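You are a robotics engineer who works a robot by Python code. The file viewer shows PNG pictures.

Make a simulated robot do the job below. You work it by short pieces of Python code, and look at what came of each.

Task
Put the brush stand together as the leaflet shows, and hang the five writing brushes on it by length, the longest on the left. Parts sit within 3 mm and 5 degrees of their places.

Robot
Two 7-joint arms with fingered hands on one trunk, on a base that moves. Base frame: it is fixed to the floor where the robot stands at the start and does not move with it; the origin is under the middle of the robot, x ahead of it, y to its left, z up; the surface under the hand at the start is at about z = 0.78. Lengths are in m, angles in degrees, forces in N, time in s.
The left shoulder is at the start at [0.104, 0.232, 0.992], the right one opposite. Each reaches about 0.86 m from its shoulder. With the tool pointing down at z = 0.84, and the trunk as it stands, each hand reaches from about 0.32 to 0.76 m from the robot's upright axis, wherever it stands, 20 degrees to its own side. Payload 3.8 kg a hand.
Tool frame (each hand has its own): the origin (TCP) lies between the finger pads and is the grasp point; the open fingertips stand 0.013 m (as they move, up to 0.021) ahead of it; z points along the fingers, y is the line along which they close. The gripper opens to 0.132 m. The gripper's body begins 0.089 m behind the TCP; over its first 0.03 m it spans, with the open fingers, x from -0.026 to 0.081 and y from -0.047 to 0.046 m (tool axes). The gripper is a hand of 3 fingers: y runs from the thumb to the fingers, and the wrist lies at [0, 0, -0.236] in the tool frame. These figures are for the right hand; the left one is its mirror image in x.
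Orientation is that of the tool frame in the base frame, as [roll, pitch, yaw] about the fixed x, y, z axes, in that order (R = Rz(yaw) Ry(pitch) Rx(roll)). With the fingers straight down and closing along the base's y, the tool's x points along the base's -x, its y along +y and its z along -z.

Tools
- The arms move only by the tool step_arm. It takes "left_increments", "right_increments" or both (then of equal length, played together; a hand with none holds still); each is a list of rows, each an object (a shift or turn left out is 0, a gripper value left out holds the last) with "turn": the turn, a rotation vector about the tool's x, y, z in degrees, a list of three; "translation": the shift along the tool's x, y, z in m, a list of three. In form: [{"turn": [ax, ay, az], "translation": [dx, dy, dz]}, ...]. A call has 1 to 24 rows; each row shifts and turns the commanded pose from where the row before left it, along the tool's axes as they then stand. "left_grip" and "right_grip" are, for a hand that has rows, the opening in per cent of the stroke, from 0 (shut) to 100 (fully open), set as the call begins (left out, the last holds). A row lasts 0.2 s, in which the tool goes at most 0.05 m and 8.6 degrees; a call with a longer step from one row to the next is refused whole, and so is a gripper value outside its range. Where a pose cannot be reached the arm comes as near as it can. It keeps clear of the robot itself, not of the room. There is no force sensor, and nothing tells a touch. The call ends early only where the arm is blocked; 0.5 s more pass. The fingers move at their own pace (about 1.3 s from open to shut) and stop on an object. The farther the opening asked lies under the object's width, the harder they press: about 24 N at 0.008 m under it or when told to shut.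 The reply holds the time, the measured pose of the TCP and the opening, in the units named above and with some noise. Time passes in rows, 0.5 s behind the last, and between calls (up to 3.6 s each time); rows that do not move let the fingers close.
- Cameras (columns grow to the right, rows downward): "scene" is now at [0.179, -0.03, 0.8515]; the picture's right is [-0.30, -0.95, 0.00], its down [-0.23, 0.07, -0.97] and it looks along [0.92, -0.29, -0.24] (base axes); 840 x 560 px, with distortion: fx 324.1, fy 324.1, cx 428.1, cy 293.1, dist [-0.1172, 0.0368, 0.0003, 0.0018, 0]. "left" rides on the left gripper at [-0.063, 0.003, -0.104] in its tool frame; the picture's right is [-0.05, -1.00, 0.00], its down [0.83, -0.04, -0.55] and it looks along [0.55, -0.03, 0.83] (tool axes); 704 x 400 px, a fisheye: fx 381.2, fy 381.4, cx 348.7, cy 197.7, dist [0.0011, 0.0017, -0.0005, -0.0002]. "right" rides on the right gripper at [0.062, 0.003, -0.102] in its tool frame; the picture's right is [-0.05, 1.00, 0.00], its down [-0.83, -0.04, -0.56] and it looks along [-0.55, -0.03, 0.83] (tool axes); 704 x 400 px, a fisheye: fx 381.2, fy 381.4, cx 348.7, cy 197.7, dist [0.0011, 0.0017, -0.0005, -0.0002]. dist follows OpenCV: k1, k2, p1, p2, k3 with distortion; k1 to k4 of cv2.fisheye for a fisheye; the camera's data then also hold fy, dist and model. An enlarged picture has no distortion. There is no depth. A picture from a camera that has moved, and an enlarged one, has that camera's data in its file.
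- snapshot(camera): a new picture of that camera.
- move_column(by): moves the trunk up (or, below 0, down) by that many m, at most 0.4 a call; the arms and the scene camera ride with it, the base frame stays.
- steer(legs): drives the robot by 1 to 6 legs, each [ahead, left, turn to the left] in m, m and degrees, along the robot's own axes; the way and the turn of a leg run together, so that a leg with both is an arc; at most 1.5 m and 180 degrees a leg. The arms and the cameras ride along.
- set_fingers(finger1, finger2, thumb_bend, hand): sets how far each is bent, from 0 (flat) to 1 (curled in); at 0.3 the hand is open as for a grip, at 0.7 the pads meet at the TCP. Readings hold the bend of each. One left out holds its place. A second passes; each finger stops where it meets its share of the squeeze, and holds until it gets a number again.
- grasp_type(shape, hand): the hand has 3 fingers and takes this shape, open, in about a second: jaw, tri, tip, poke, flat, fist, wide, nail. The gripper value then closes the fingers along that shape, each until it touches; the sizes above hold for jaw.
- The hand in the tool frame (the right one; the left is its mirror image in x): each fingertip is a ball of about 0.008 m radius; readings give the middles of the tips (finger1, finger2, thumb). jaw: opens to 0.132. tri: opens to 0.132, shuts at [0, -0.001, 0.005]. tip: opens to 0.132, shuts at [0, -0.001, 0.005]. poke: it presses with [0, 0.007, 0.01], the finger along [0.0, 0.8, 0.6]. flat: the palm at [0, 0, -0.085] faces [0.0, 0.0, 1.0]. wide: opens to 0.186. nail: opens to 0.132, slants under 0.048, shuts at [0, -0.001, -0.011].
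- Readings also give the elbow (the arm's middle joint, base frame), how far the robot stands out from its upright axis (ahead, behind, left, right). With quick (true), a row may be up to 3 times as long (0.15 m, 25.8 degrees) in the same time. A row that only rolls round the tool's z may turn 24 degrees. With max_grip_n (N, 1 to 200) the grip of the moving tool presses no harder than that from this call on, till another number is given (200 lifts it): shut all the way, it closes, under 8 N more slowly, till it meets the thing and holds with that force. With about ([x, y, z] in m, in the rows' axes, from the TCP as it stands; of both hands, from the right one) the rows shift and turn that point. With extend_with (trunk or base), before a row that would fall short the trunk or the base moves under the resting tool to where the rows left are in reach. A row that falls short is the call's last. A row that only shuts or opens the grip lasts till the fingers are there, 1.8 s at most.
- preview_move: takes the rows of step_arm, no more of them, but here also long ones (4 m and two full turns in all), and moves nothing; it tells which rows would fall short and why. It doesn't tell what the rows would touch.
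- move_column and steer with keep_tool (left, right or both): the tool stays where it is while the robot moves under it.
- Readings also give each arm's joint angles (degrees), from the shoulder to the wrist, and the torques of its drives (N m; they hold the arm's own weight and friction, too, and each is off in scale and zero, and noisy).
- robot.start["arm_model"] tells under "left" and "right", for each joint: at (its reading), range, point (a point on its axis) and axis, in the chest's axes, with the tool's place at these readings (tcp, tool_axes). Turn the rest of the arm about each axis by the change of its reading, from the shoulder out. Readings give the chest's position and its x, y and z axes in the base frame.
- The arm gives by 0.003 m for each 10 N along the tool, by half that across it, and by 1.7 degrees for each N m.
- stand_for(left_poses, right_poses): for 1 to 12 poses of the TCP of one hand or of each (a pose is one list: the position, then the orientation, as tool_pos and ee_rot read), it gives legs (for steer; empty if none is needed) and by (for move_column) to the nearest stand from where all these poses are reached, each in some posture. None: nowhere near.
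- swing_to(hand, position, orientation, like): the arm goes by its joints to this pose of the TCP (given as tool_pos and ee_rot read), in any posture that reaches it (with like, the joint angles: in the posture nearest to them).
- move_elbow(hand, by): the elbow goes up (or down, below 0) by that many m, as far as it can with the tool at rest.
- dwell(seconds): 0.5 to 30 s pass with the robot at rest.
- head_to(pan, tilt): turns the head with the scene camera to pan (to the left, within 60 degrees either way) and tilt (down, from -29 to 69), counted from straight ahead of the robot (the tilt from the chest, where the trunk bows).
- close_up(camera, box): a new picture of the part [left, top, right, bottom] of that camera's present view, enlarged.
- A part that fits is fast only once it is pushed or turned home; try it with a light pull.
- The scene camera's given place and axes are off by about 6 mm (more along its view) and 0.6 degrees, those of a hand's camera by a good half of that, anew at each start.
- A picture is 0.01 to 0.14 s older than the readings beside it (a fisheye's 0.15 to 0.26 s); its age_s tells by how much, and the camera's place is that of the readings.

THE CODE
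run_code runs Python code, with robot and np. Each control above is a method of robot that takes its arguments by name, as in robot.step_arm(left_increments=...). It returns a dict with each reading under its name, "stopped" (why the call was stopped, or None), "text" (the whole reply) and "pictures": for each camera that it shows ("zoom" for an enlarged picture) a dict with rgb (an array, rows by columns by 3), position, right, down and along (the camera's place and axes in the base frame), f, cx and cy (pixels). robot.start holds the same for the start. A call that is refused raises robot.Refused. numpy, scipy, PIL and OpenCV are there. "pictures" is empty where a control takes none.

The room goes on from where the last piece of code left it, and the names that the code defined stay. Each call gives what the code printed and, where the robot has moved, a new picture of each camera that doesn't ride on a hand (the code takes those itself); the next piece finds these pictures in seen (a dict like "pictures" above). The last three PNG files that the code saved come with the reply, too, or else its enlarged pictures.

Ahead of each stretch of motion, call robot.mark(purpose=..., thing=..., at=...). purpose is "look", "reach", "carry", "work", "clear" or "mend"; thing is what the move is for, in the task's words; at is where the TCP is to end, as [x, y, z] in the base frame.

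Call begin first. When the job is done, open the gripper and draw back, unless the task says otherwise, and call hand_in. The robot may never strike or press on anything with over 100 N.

Request:
begin()

```text
The code runs in /workdir/runs/start0.
clock: 0.0
left_tool_pos: [0.4626, 0.223, 1.0453]
left_ee_rot: [179.9, 0.0, -179.9]
left_gripper_width: 0.1319
left_shape: jaw
left_bend: [0.3, 0.3, 0.3]
left_fingertips: [[-0.0119, 0.0738, 0.0045], [0.0123, 0.0737, 0.0051], [0.0002, -0.0751, 0.0037]]
left_joint angles: [150.6, 77.2, -74.2, 95.4, -59.3, 115.2, -30.8]
left_joint torques: [11.22, -0.56, 4.97, -2.18, 0.01, -0.01, 0.0]
left_elbow: [0.3078, 0.4332, 1.1424]
right_tool_pos: [0.2905, -0.0935, 1.1032]
right_ee_rot: [180.0, -0.1, -180.0]
right_gripper_width: 0.1319
right_shape: jaw
right_bend: [0.3, 0.3, 0.3]
right_fingertips: [[0.0118, 0.0743, 0.0053], [-0.0119, 0.0748, 0.005], [-0.0007, -0.0746, 0.0044]]
right_joint angles: [158.4, 59.7, -54.3, 107.2, 142.2, -115.2, 12.9]
right_joint torques: [9.18, 0.73, 4.05, -3.29, -0.05, 0.0, -0.07]
right_elbow: [0.3318, -0.3535, 1.1884]
trunk travel left (down, up): [-0.275, 0.207]
robot x, y, heading: [0.0017, 0.0004, 0.1]
stands out: [0.551, 0.294, 0.504, 0.422]
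chest position: [0.0585, 0.0, 0.979]
chest axes: [[0.8296, 0.0, -0.5584], [0.0, 1.0, 0.0], [0.5584, 0.0, 0.8296]]
head pan, tilt: [-17.6, 14.1]
at 0 s; pictures: scene
```

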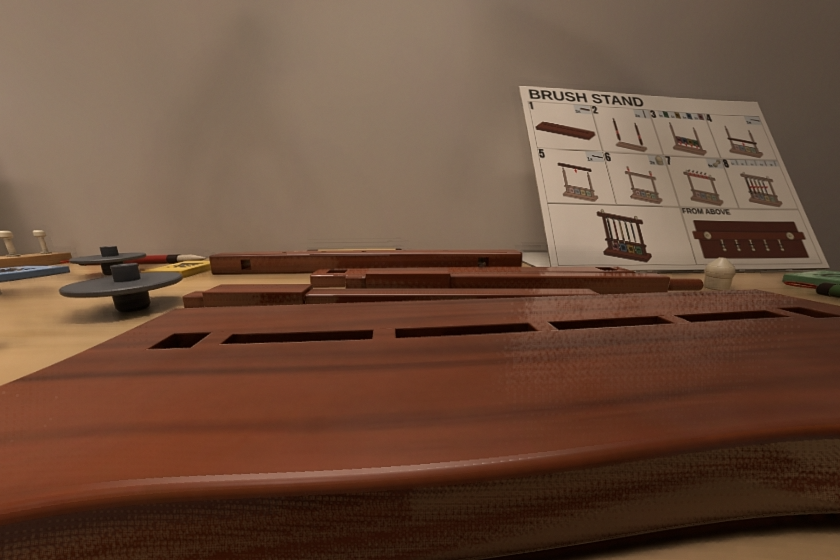

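```python
from PIL import Image
import json
print({k:(v if k not in('pictures','text') else None) for k,v in robot.start.items()})
def save(p,name):
    Image.fromarray(np.asarray(p['rgb']).astype(np.uint8)).save(name)
r=robot.close_up(camera='scene',box=[510,75,840,285]); save(r['pictures']['zoom'],'leaf.png')
print({k:v for k,v in r['pictures']['zoom'].items() if k!='rgb'}, r['pictures']['zoom']['rgb'].shape)
r=robot.snapshot(camera='left'); save(r['pictures']['left'],'l.png');print({k:v for k,v in r['pictures']['left'].items() if k!='rgb'})
r=robot.snapshot(camera='right'); save(r['pictures']['right'],'r.png');print({k:v for k,v in r['pictures']['right'].items() if k!='rgb'})
```

```text
{'stopped': None, 'text': None, 'clock': 0.0, 'left_tool_pos': [0.4626, 0.223, 1.0453], 'left_ee_rot': [179.9, 0.0, -179.9], 'left_gripper_width': 0.1319, 'left_shape': 'jaw', 'left_bend': [0.3, 0.3, 0.3], 'left_fingertips': [[-0.0119, 0.0738, 0.0045], [0.0123, 0.0737, 0.0051], [0.0002, -0.0751, 0.0037]], 'left_joint angles': [150.6, 77.2, -74.2, 95.4, -59.3, 115.2, -30.8], 'left_joint torques': [11.22, -0.56, 4.97, -2.18, 0.01, -0.01, 0.0], 'left_elbow': [0.3078, 0.4332, 1.1424], 'right_tool_pos': [0.2905, -0.0935, 1.1032], 'right_ee_rot': [180.0, -0.1, -180.0], 'right_gripper_width': 0.1319, 'right_shape': 'jaw', 'right_bend': [0.3, 0.3, 0.3], 'right_fingertips': [[0.0118, 0.0743, 0.0053], [-0.0119, 0.0748, 0.005], [-0.0007, -0.0746, 0.0044]], 'right_joint angles': [158.4, 59.7, -54.3, 107.2, 142.2, -115.2, 12.9], 'right_joint torques': [9.18, 0.73, 4.05, -3.29, -0.05, 0.0, -0.07], 'right_elbow': [0.3318, -0.3535, 1.1884], 'trunk travel left (down, up)': [-0.275, 0.207], 'robot x, y, heading': [0.0017, 0.0004, 0.1], 'stands out': [0.551, 0.294, 0.504, 0.422], 'chest position': [0.0585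, 0.0, 0.979], 'chest axes': [[0.8296, 0.0, -0.5584], [0.0, 1.0, 0.0], [0.5584, 0.0, 0.8296]], 'head pan, tilt': [-17.6, 14.1], 'pictures': None, 'arm_model': {'left': {'at': [150.58, 77.18, -74.19, 95.4, -59.27, 115.16, -30.84], 'range': [[-66.0, 170.0], [-23.0, 147.0], [-147.0, 147.0], [2.0, 144.0], [-164.0, 164.0], [-115.0, 115.0], [-172.0, 172.0]], 'point': [[0.02, 0.1739, 0.0], [0.03, 0.2316, 0.0365], [0.0538, 0.2992, 0.1015], [0.1143, 0.4357, 0.2732], [0.1361, 0.3804, 0.3533], [0.1661, 0.2233, 0.4773], [0.1968, 0.2233, 0.4316]], 'axis': [[0.0, -0.9553, -0.2955], [-0.8711, -0.1452, 0.4693], [-0.2456, -0.6986, -0.6721], [0.954, -0.0513, -0.2954], [-0.148, 0.7763, -0.6127], [0.7116, 0.5138, 0.4791], [-0.5587, 0.0004, 0.8294]], 'slides': [False, False, False, False, False, False, False], 'tcp': [0.2981, 0.2232, 0.2812], 'tool_axes': [[-0.8294, -0.0013, -0.5587], [-0.0009, 1.0, -0.0011], [0.5587, -0.0004, -0.8294]]}, 'right': {'at': [158.39, 59.7, -54.33, 107.16, 142.17, -115.17, 12.91], 'range': [[-66.0, 170.0], [-23.0, 147.0], [-147.0, 147.0], [2.0, 144.0], [-164.0, 164.0], [-115.0, 115.0], [-172.0, 172.0]], 'point': [[0.02, -0.1739, 0.0], [0.0275, -0.2313, 0.0376], [0.0538, -0.2741, 0.1202], [0.105, -0.3508, 0.3283], [0.0711, -0.2725, 0.3799], [-0.0108, -0.094, 0.4286], [0.0199, -0.0939, 0.383]], 'axis': [[0.0, -0.9553, 0.2955], [0.9297, -0.1088, -0.3518], [0.2715, -0.443, 0.8545], [-0.9004, -0.4305, 0.0629], [-0.4049, 0.8821, 0.2406], [0.8087, 0.2228, 0.5444], [0.5584, 0.0005, -0.8296]], 'slides': [False, False, False, False, False, False, False], 'tcp': [0.1211, -0.0938, 0.2325], 'tool_axes': [[-0.8296, 0.0006, -0.5584], [0.0002, 1.0, 0.0008], [0.5584, 0.0005, -0.8296]]}}}
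{'position': array([ 0.179 , -0.03  ,  0.8515]), 'right': array([-0.3022, -0.9532,  0.    ]), 'down': array([-0.2322,  0.0736, -0.9699]), 'along': array([ 0.9245, -0.2931, -0.2436]), 'f': 743.3, 'cx': -189.1, 'cy': 565.1, 'age_s': 0.015} (564, 840, 3)
{'position': array([0.5255, 0.2279, 1.15  ]), 'right': array([ 5.250e-02, -9.986e-01, -7.000e-04]), 'down': array([-0.8309, -0.044 ,  0.5548]), 'along': array([-0.5541, -0.0285, -0.832 ]), 'f': 381.2, 'cx': 348.7, 'cy': 197.7, 'fy': 381.4, 'dist': array([ 0.0011,  0.0017, -0.0005, -0.0002]), 'model': 'fisheye', 'age_s': 0.186}
{'position': array([ 0.226 , -0.089 ,  1.2075]), 'right': array([0.0534, 0.9986, 0.001 ]), 'down': array([ 0.8295, -0.0449,  0.5567]), 'along': array([ 0.556 , -0.0289, -0.8307]), 'f': 381.2, 'cx': 348.7, 'cy': 197.7, 'fy': 381.4, 'dist': array([ 0.0011,  0.0017, -0.0005, -0.0002]), 'model': 'fisheye', 'age_s': 0.187}
at 0 s; pictures: leaf.png, l.png, r.png
```

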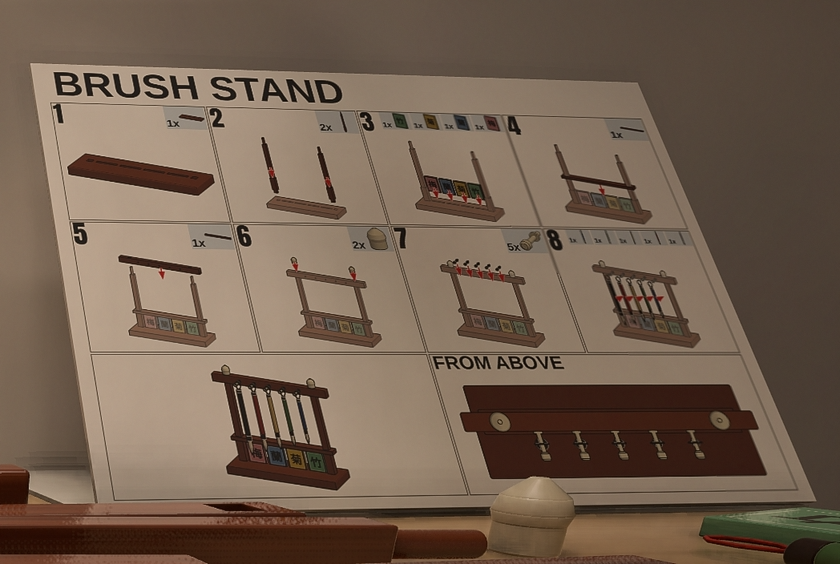

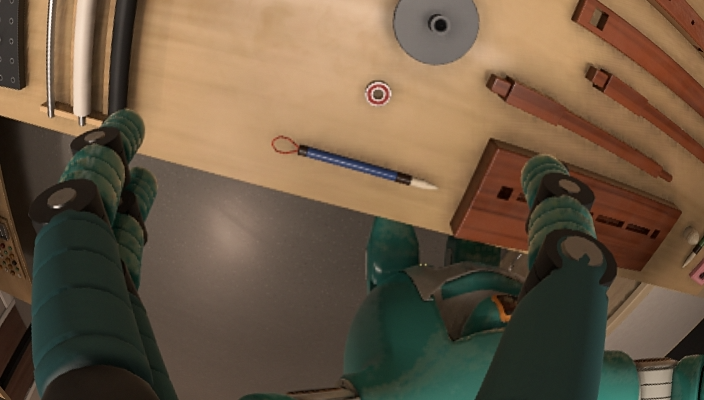

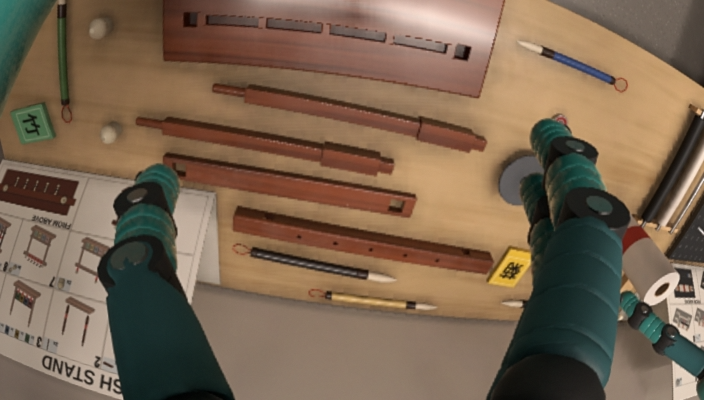

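```python
def zoom(cam,box,name=None):
    r=robot.close_up(camera=cam,box=box); p=r['pictures']['zoom']
    if name: save(p,name)
    return p
zoom('scene',[520,95,665,165],'a.png')
zoom('scene',[645,98,790,168],'b.png')
zoom('scene',[580,200,680,270],'c.png')
```

```text
at 0 s; pictures: a.png, b.png, c.png
```

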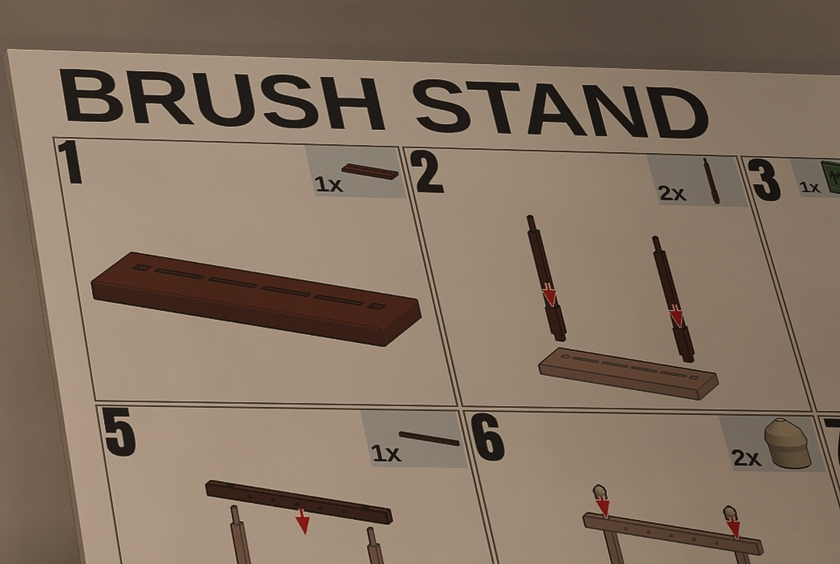

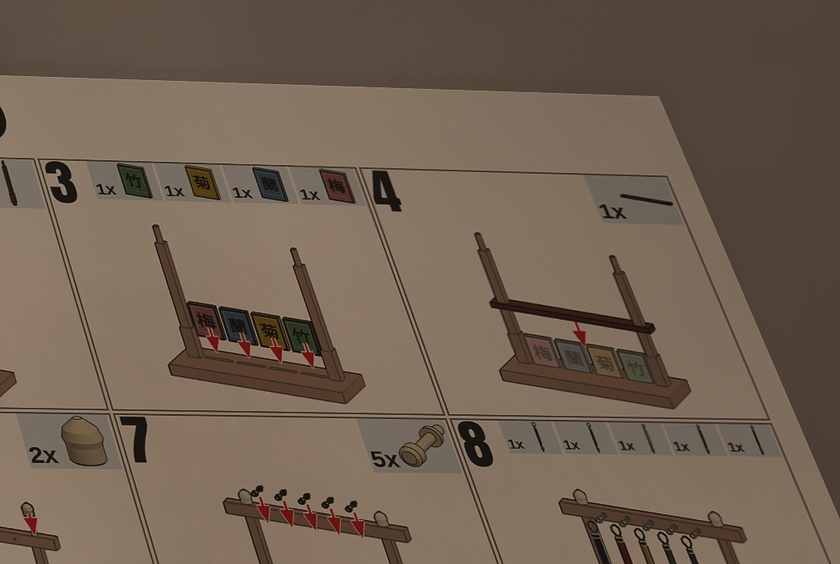

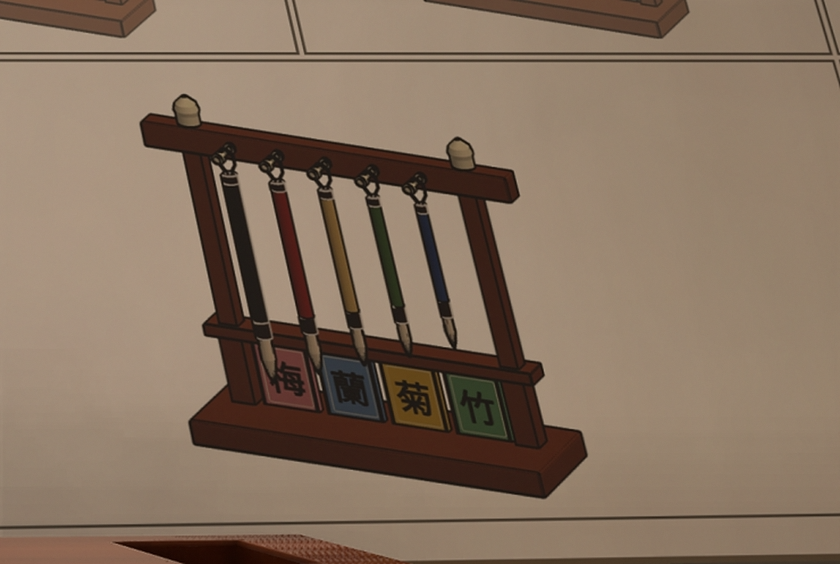

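```python
zoom('scene',[530,145,675,212],'a.png')
zoom('scene',[660,148,805,215],'b.png')
zoom('scene',[680,200,820,275],'c.png')
```

```text
at 0 s; pictures: a.png, b.png, c.png
```

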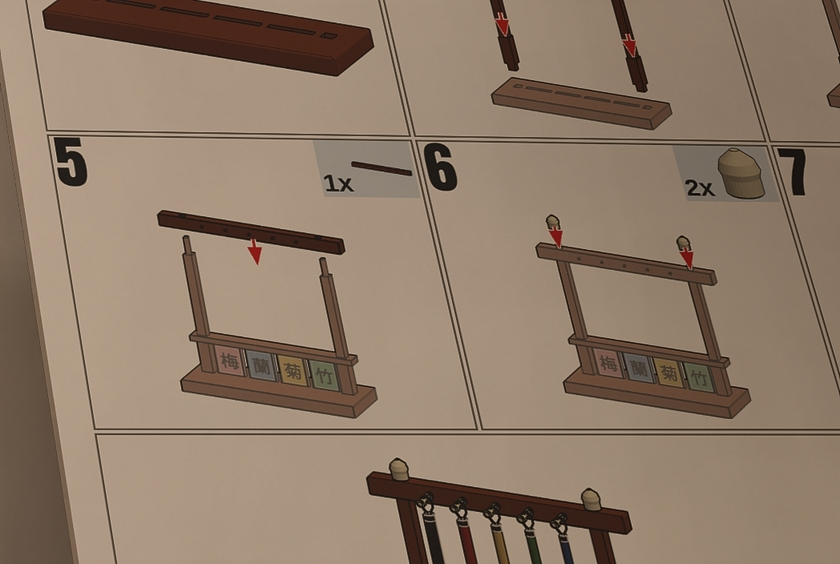

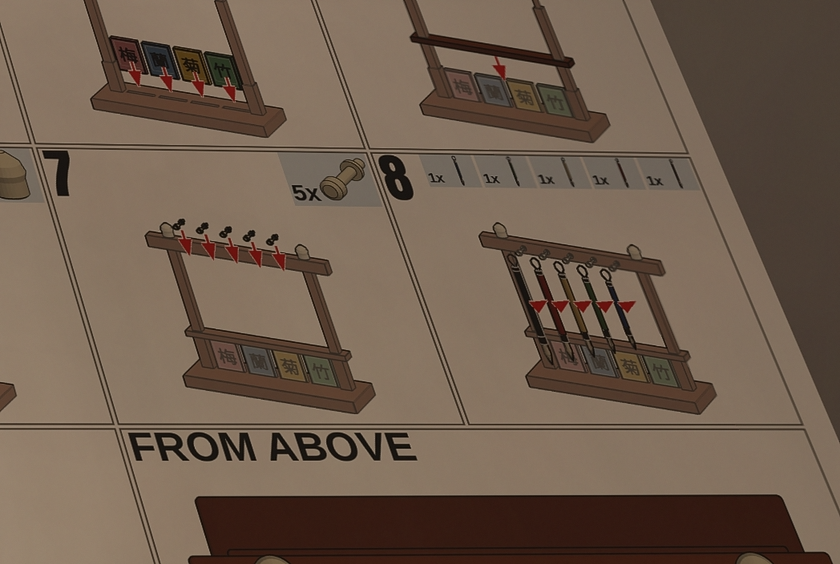

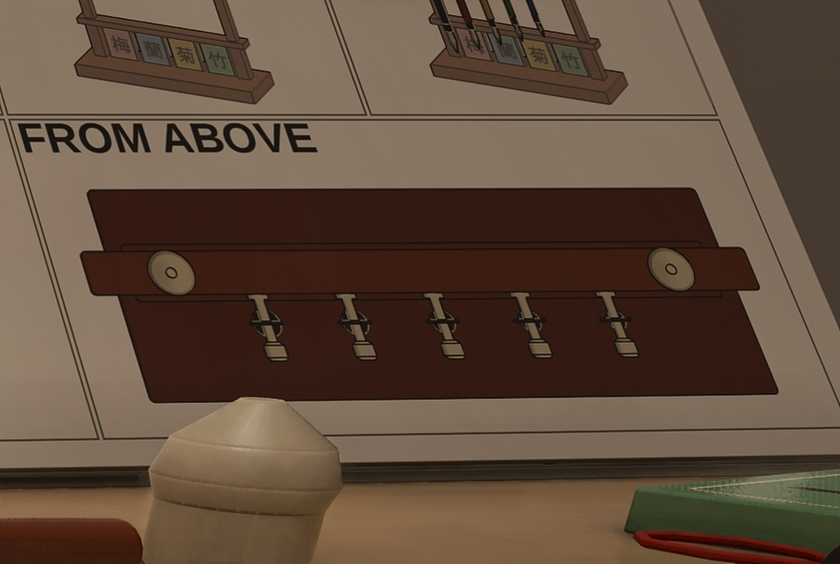

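```python
import cv2
from scipy.spatial.transform import Rotation as Rot
def ray(p,u,v):
    f=p['f']; fy=p.get('fy',f)
    x=(u-p['cx'])/f; y=(v-p['cy'])/fy
    if 'dist' in p and p['dist'] is not None:
        K=np.array([[f,0,p['cx']],[0,fy,p['cy']],[0,0,1.]])
        pt=np.array([[[u,v]]],float)
        if p.get('model')=='fisheye':
            k=p['dist']; td=np.hypot(x,y); t=td
            for _ in range(10): t=td/(1+k[0]*t**2+k[1]*t**4+k[2]*t**6+k[3]*t**8)
            s=np.sin(t)/td if td>1e-9 else 1
            d=np.array([x*s,y*s,np.cos(t)])
            return d[0]*p['right']+d[1]*p['down']+d[2]*p['along']
        x,y=cv2.undistortPointsIter(pt,K,np.array(p['dist'],float),None,None,(3,100,1e-9))[0,0]
    d=x*p['right']+y*p['down']+p['along']
    return d/np.linalg.norm(d)
def hit(p,u,v,z):
    d=ray(p,u,v); return p['position']+d*(z-p['position'][2])/d[2]
def proj(p,P):
    P=np.atleast_2d(np.array(P,float))-p['position']
    X=np.stack([P@p['right'],P@p['down'],P@p['along']],1)
    f=p['f']; fy=p.get('fy',f)
    if p.get('model')=='fisheye':
        r=np.hypot(X[:,0],X[:,1]); t=np.arctan2(r,X[:,2]); k=p['dist']
        td=t*(1+k[0]*t**2+k[1]*t**4+k[2]*t**6+k[3]*t**8)
        x=X[:,0]/np.maximum(r,1e-12)*td; y=X[:,1]/np.maximum(r,1e-12)*td
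    else:
        x=X[:,0]/X[:,2]; y=X[:,1]/X[:,2]
        if 'dist' in p and p['dist'] is not None:
            k1,k2,p1,p2,k3=p['dist']; r2=x*x+y*y; c=1+k1*r2+k2*r2**2+k3*r2**3
            x,y=x*c+2*p1*x*y+p2*(r2+2*x*x), y*c+p1*(r2+2*y*y)+2*p2*x*y
    return np.stack([x*f+p['cx'],y*fy+p['cy']],1)
np.set_printoptions(precision=4,suppress=True,linewidth=150)
S0=robot.start['pictures']['scene']
R0=robot.snapshot(camera='right')['pictures']['right']
L0=robot.snapshot(camera='left')['pictures']['left']
R0a=zoom('right',[140,0,380,200],'a.png')
R0b=zoom('right',[330,0,570,200],'b.png')
R0c=zoom('right',[210,170,550,340],'c.png')
for p in (R0a,R0b,R0c): print(p['rgb'].shape,{k:v for k,v in p.items() if k!='rgb'})
```

```text
(704, 704, 3) {'position': array([ 0.226 , -0.089 ,  1.2075]), 'right': array([0.0534, 0.9986, 0.001 ]), 'down': array([ 0.8295, -0.0449,  0.5567]), 'along': array([ 0.556 , -0.0289, -0.8307]), 'f': 912.4, 'cx': 621.1, 'cy': 642.7, 'age_s': 0.187}
(704, 704, 3) {'position': array([ 0.226 , -0.089 ,  1.2075]), 'right': array([0.0534, 0.9986, 0.001 ]), 'down': array([ 0.8295, -0.0449,  0.5567]), 'along': array([ 0.556 , -0.0289, -0.8307]), 'f': 893.3, 'cx': 48.2, 'cy': 641.6, 'age_s': 0.187}
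(704, 704, 3) {'position': array([ 0.226 , -0.089 ,  1.2075]), 'right': array([0.0534, 0.9986, 0.001 ]), 'down': array([ 0.8295, -0.0449,  0.5567]), 'along': array([ 0.556 , -0.0289, -0.8307]), 'f': 692.6, 'cx': 277.4, 'cy': 229.0, 'age_s': 0.187}
at 0 s; pictures: a.png, b.png, c.png
```

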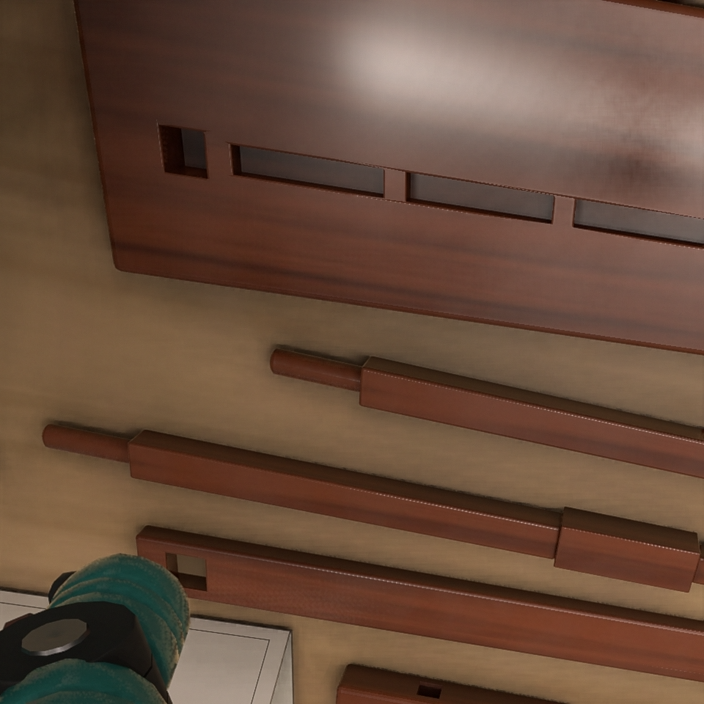

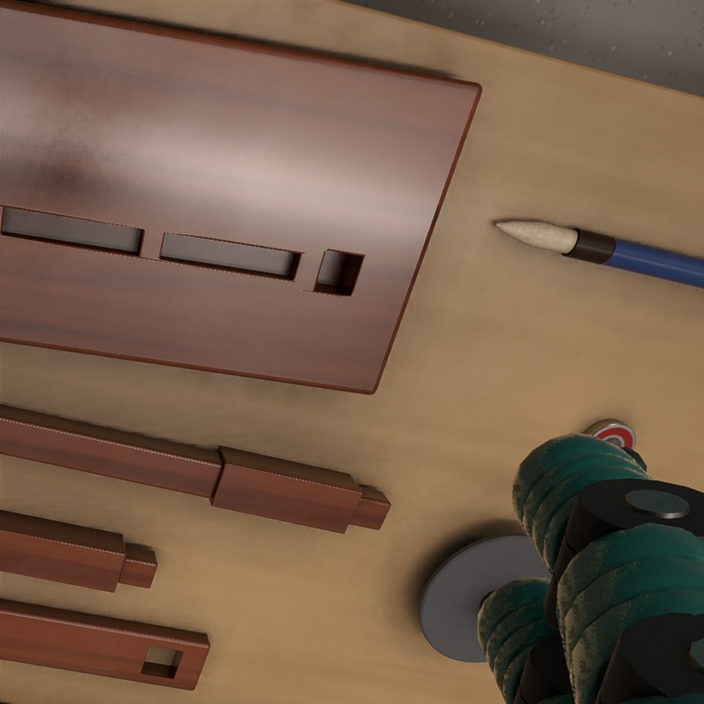

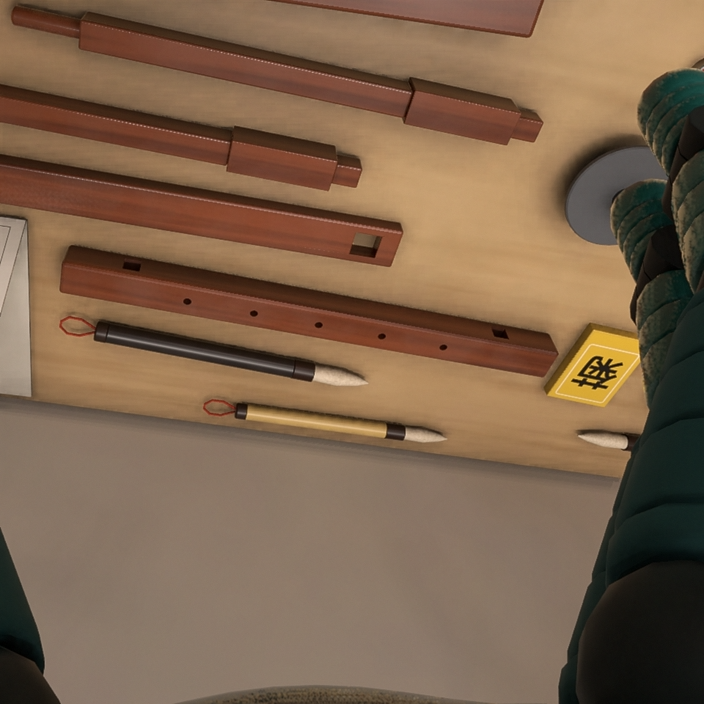

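```python
S0a=zoom('scene',[0,200,220,340],'a.png')
S0b=zoom('scene',[170,220,450,370],'b.png')
S0c=zoom('scene',[440,220,840,370],'c.png')
```

```text
at 0 s; pictures: a.png, b.png, c.png
```

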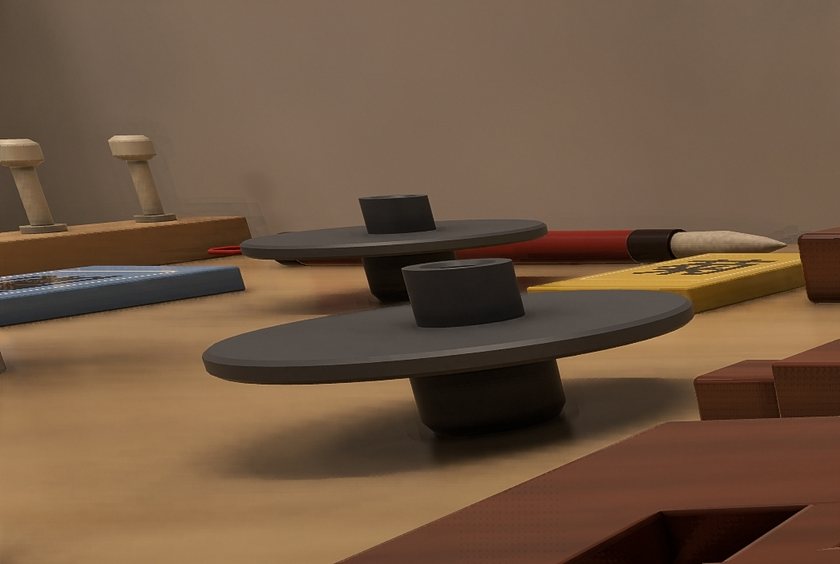

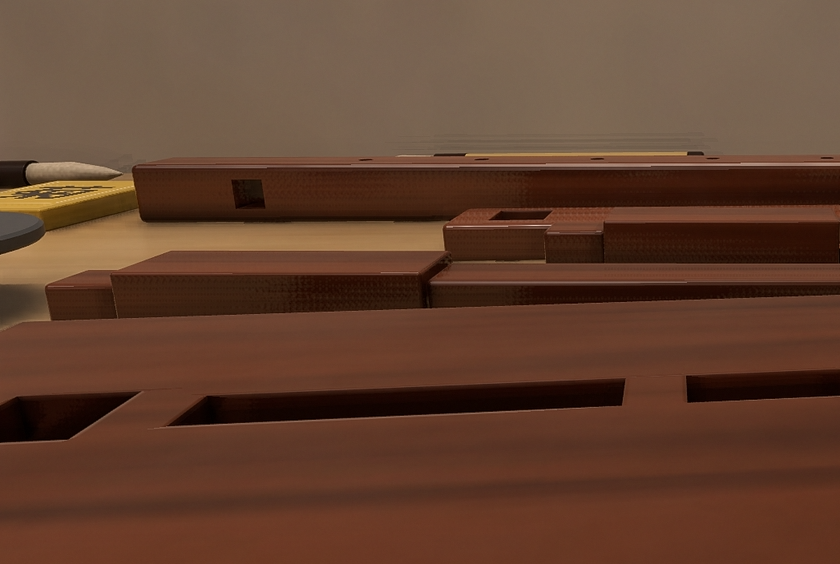

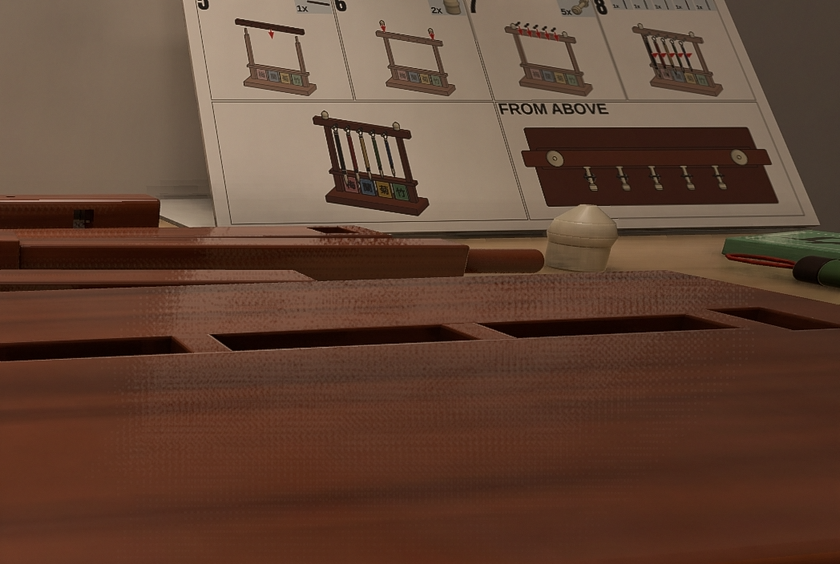

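```python
def show(r,keys=None):
    for k,v in r.items():
        if k in('pictures','text'): continue
        if keys is None or any(s in k for s in keys): print(k,v)
robot.mark(purpose='look',thing='the parts on the table',at=[0.29,-0.09,1.3])
r=robot.move_column(by=0.2); show(r)
r=robot.head_to(pan=0,tilt=42); show(r,['head','stopped'])
S1=r['pictures']['scene']; print({k:v for k,v in S1.items() if k!='rgb'})
```

```text
stopped None
clock 3.0
left_tool_pos [0.465, 0.2232, 1.2424]
left_ee_rot [-179.8, -0.4, -179.9]
left_gripper_width 0.1319
left_shape jaw
left_bend [0.3, 0.3, 0.3]
left_fingertips [[-0.0119, 0.0738, 0.0045], [0.0123, 0.0737, 0.0051], [0.0002, -0.0751, 0.0037]]
left_joint angles [117.3, 63.3, -68.0, 78.9, -67.7, 115.1, -41.9]
left_joint torques [14.34, 2.76, 5.4, -1.16, 0.09, 0.09, 0.04]
left_elbow [0.2667, 0.4022, 1.3476]
right_tool_pos [0.2919, -0.0934, 1.3019]
right_ee_rot [180.0, -0.3, -179.9]
right_gripper_width 0.1319
right_shape jaw
right_bend [0.3, 0.3, 0.3]
right_fingertips [[0.0118, 0.0743, 0.0053], [-0.0119, 0.0748, 0.005], [-0.0007, -0.0746, 0.0044]]
right_joint angles [128.5, 55.9, -56.3, 99.1, 133.4, -115.1, -1.8]
right_joint torques [10.99, 2.94, 5.05, -2.61, 0.06, -0.09, -0.03]
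right_elbow [0.2618, -0.3534, 1.3961]
trunk travel left (down, up) [-0.475, 0.007]
robot x, y, heading [0.0018, 0.0004, 0.1]
stands out [0.554, 0.28, 0.471, 0.424]
chest position [-0.0089, -0.0001, 1.1778]
chest axes [[0.9875, 0.0, -0.1577], [0.0, 1.0, -0.0001], [0.1577, 0.0001, 0.9875]]
head pan, tilt [-17.6, 14.1]
stopped None
robot x, y, heading [0.0017, 0.0004, 0.1]
head pan, tilt [-0.1, 41.9]
Traceback (most recent call last):
  File "code6", line 9, in <module>
    S1=r['pictures']['scene']; print({k:v for k,v in S1.items() if k!='rgb'})
       ~~~~~~~~~~~~~^^^^^^^^^
KeyError: 'scene'
at 4 s; pictures: scene
```

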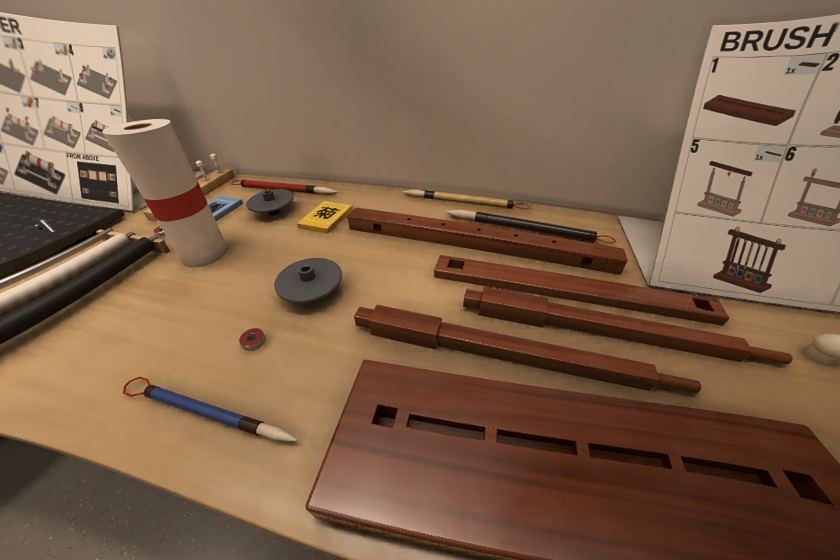

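```python
S1=seen['scene']; print({k:v for k,v in S1.items() if k!='rgb'})
R1=robot.snapshot(camera='right')['pictures']['right']
L1=robot.snapshot(camera='left')['pictures']['left']
def savebig(p,name,s=2):
    im=Image.fromarray(np.asarray(p['rgb']).astype(np.uint8)); im.resize((im.width*s,im.height*s),Image.LANCZOS).save(name)
savebig(R1,'a.png');savebig(L1,'b.png')
S1a=zoom('scene',[130,130,370,290],'c.png')
```

```text
{'position': array([ 0.1961, -0.0003,  1.0367]), 'right': array([-0.0026, -1.    ,  0.    ]), 'down': array([-0.6679,  0.0017, -0.7442]), 'along': array([ 0.7442, -0.0019, -0.6679]), 'f': 324.1, 'cx': 428.1, 'cy': 293.1, 'fy': 324.1, 'dist': array([-0.1172,  0.0368,  0.0003,  0.0018,  0.    ]), 'model': 'radial', 'age_s': 0.04}
at 4 s; pictures: a.png, b.png, c.png
```

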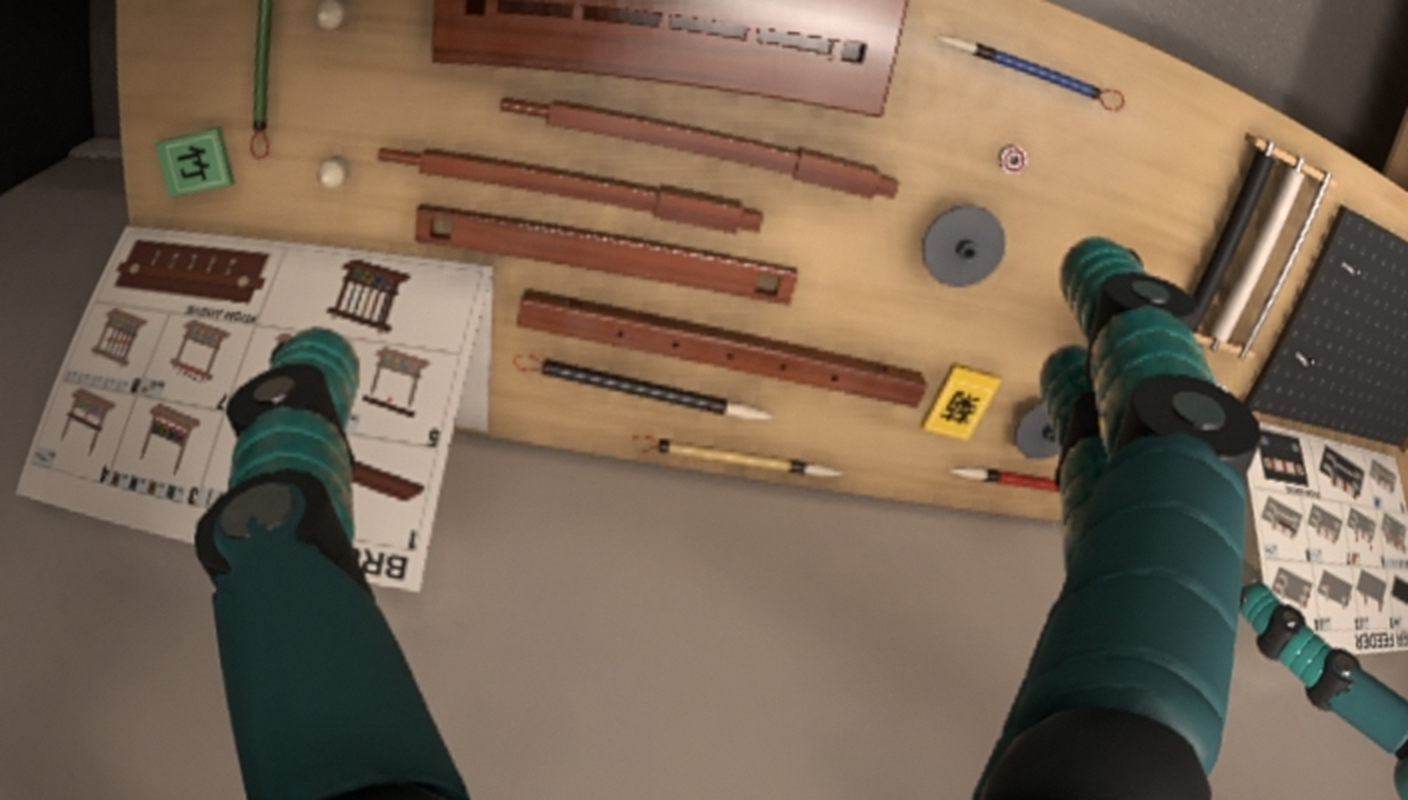

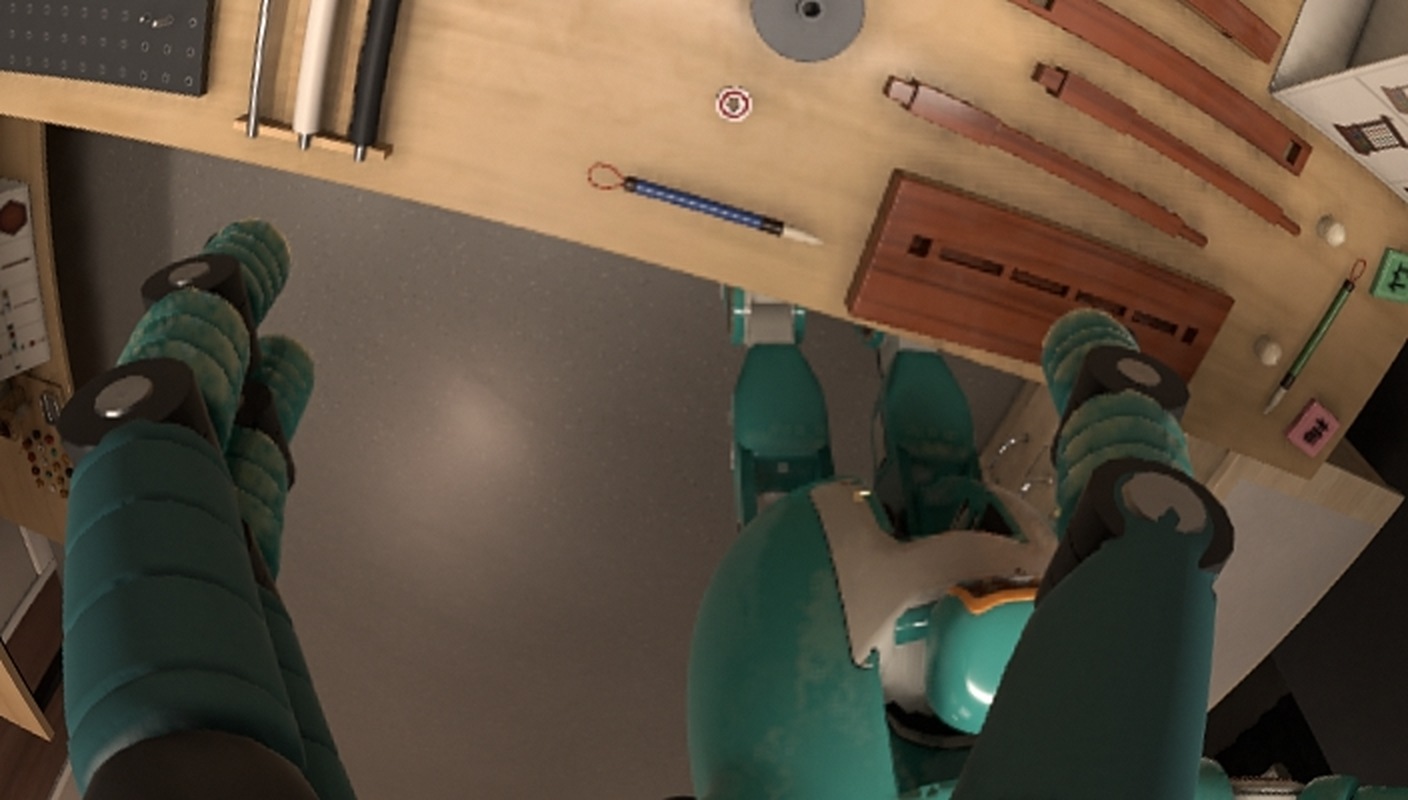

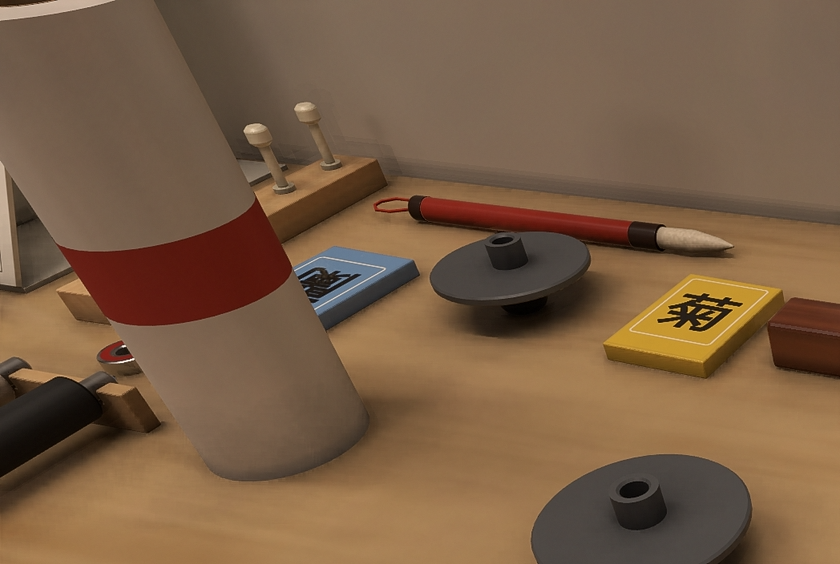

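```python
from PIL import ImageDraw
def ortho(p,xr,yr,z,s=1000,name=None,grid=0.05):
    # image up = +x, left = +y
    H=int((xr[1]-xr[0])*s); W=int((yr[1]-yr[0])*s)
    X=xr[1]-(np.arange(H)+.5)/s; Y=yr[1]-(np.arange(W)+.5)/s
    XX,YY=np.meshgrid(X,Y,indexing='ij')
    P=np.stack([XX.ravel(),YY.ravel(),np.full(XX.size,z)],1)
    uv=proj(p,P); bad=((P-p['position'])@p['along'])<0.02
    if p.get('model')=='radial':
        Q=P-p['position']; bad|=np.hypot(Q@p['right'],Q@p['down'])>2.0*(Q@p['along'])
    uv[bad]=-10
    im=cv2.remap(np.asarray(p['rgb']).astype(np.uint8),uv[:,0].reshape(H,W).astype(np.float32),uv[:,1].reshape(H,W).astype(np.float32),cv2.INTER_CUBIC)
    im=Image.fromarray(im); d=ImageDraw.Draw(im,'RGBA')
    if grid:
        for x in np.arange(np.ceil(xr[0]/grid)*grid,xr[1],grid):
            v=(xr[1]-x)*s-.5; d.line([0,v,W,v],fill=(0,255,255,70)); d.text((2,v),f'{x:.3f}',fill=(255,255,0,255))
        for y in np.arange(np.ceil(yr[0]/grid)*grid,yr[1],grid):
            u=(yr[1]-y)*s-.5; d.line([u,0,u,H],fill=(0,255,255,70)); d.text((u+2,2),f'{y:.3f}',fill=(255,255,0,255))
    if name: im.save(name)
    return im
def tri(obs):
    A=np.zeros((3,3));b=np.zeros(3)
    for p,u,v in obs:
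        d=ray(p,u,v); M=np.eye(3)-np.outer(d,d); A+=M; b+=M@p['position']
    X=np.linalg.solve(A,b)
    res=[float(np.linalg.norm(np.cross(X-p['position'],ray(p,u,v)))) for p,u,v in obs]
    return X,np.round(res,4)
S1b=zoom('scene',[290,280,590,540])
S1c=zoom('scene',[540,280,840,540])
S1d=zoom('scene',[330,170,650,330])
robot.mark(purpose='look',thing='the tiles, caps and brush on the right',at=[0.29,-0.09,1.3])
r=robot.head_to(pan=-48,tilt=46)
S2=robot.snapshot(camera='scene')['pictures']['scene']
ortho(S1,(0.1,0.85),(-0.55,0.75),0.78,name='a.png')
ortho(R1,(0.1,0.85),(-0.55,0.75),0.78,name='b.png')
ortho(S2,(0.0,0.75),(-0.65,0.25),0.78,name='c.png')
```

```text
at 6 s; pictures: scene, a.png, b.png, c.png
```

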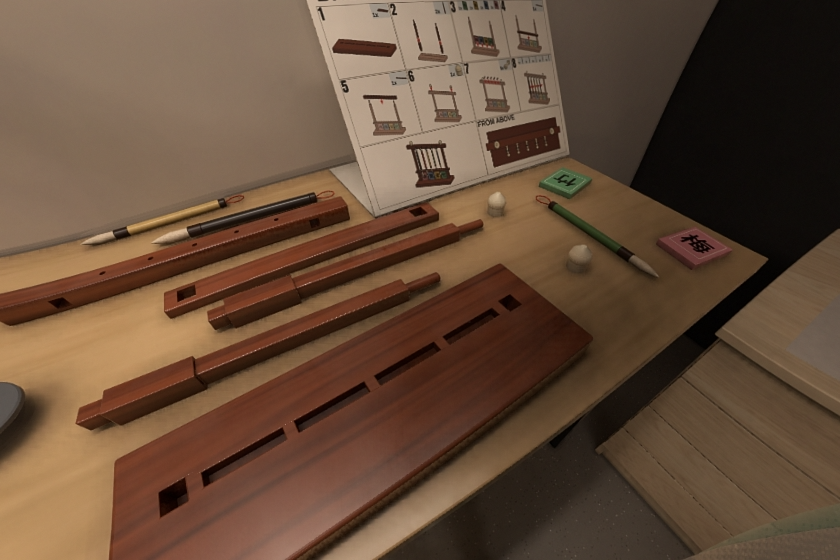

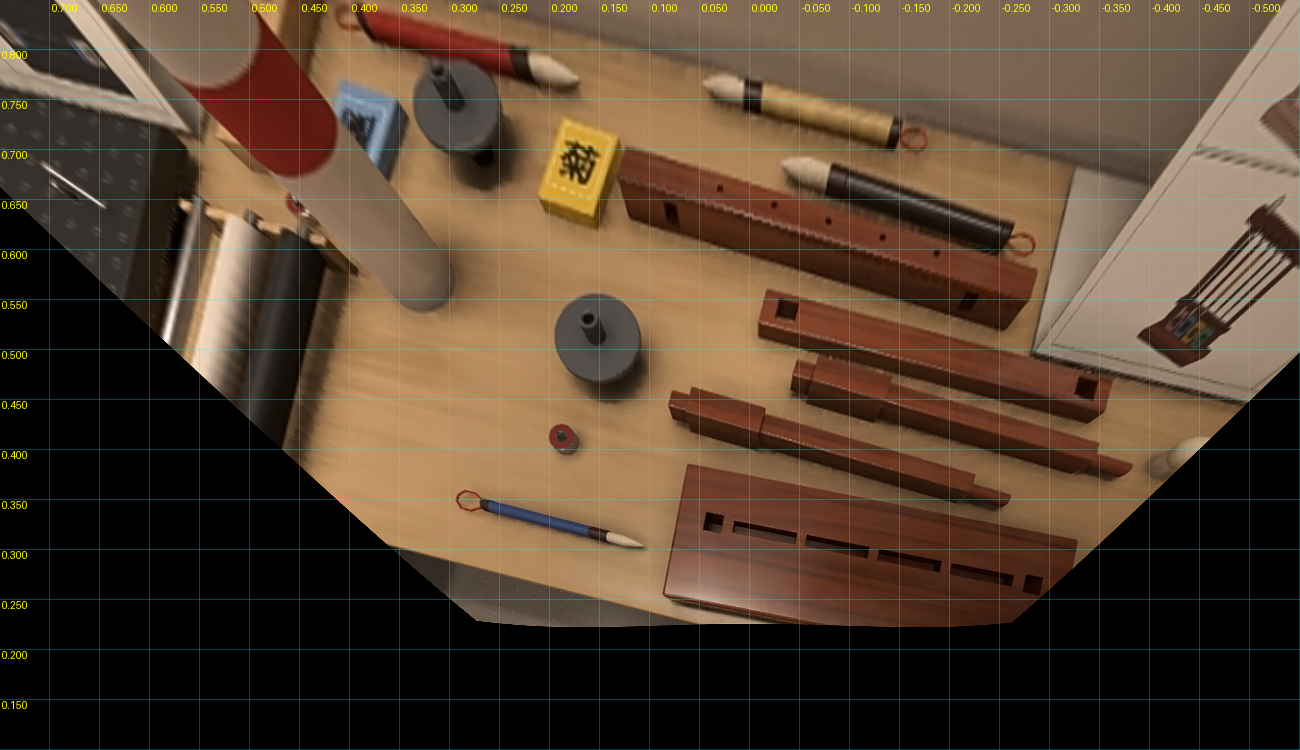

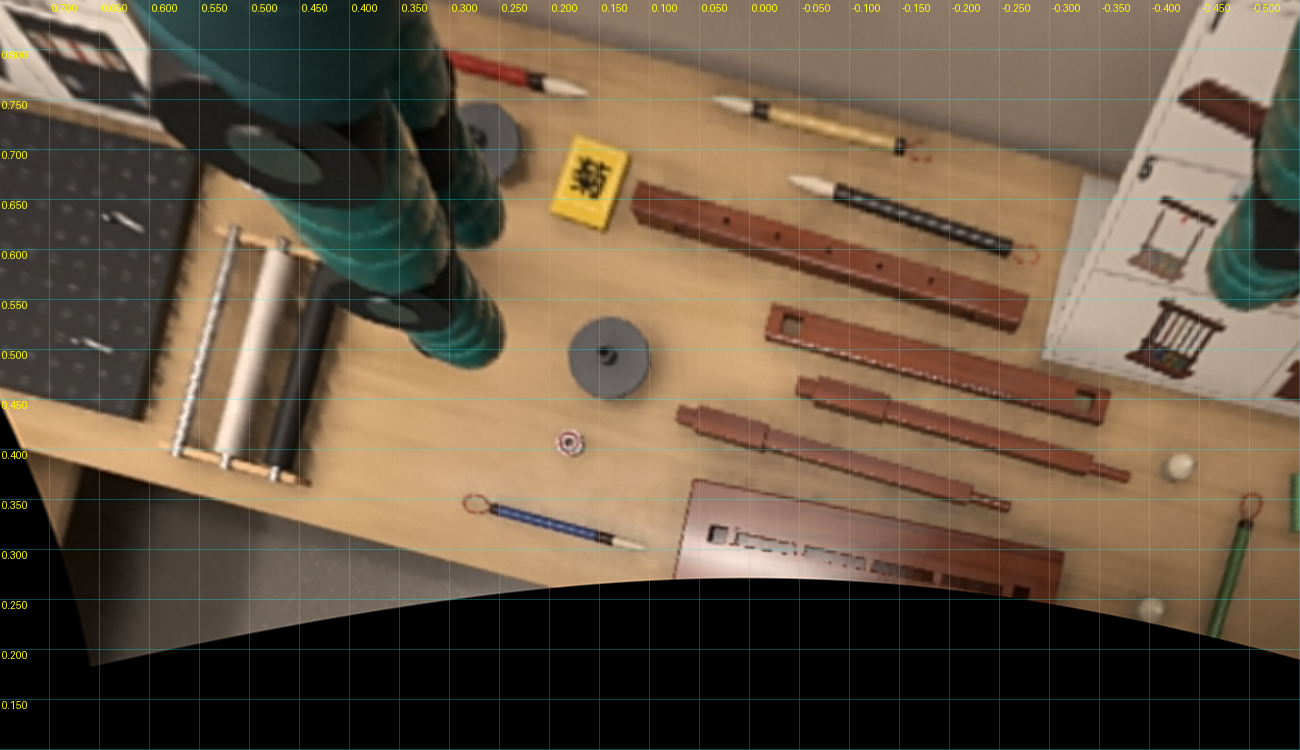

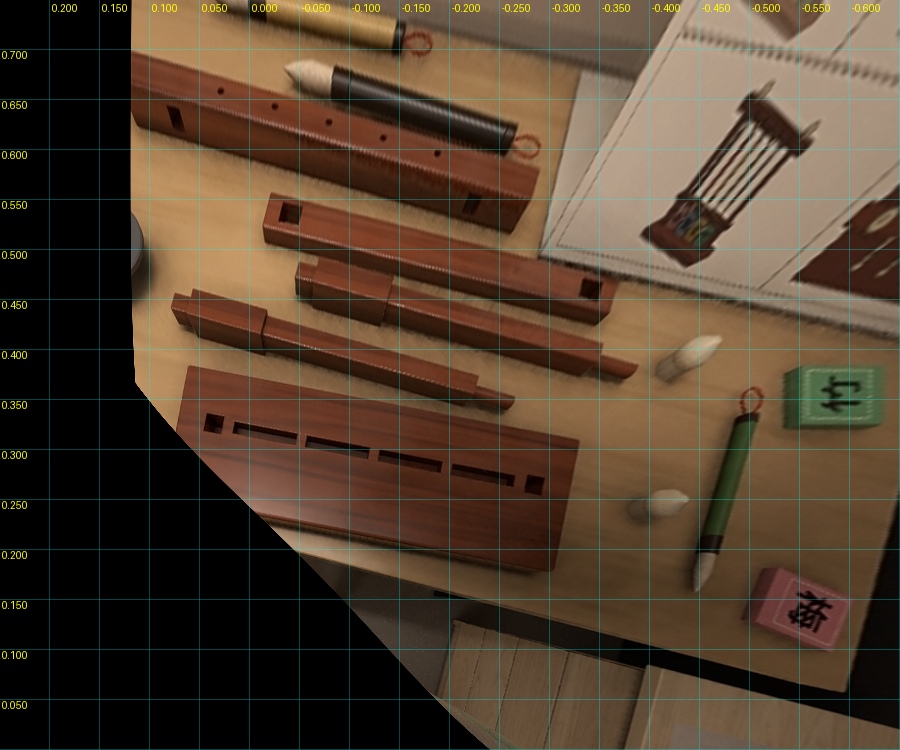

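```python
S2a=zoom('scene',[470,150,680,290],'a.png')
S2b=zoom('scene',[550,200,780,320],'b.png')
S2c=zoom('scene',[360,180,620,380],'c.png')
S2d=zoom('scene',[60,330,360,540])
S2e=zoom('scene',[140,170,400,340])
```

```text
at 6 s; pictures: a.png, b.png, c.png
```

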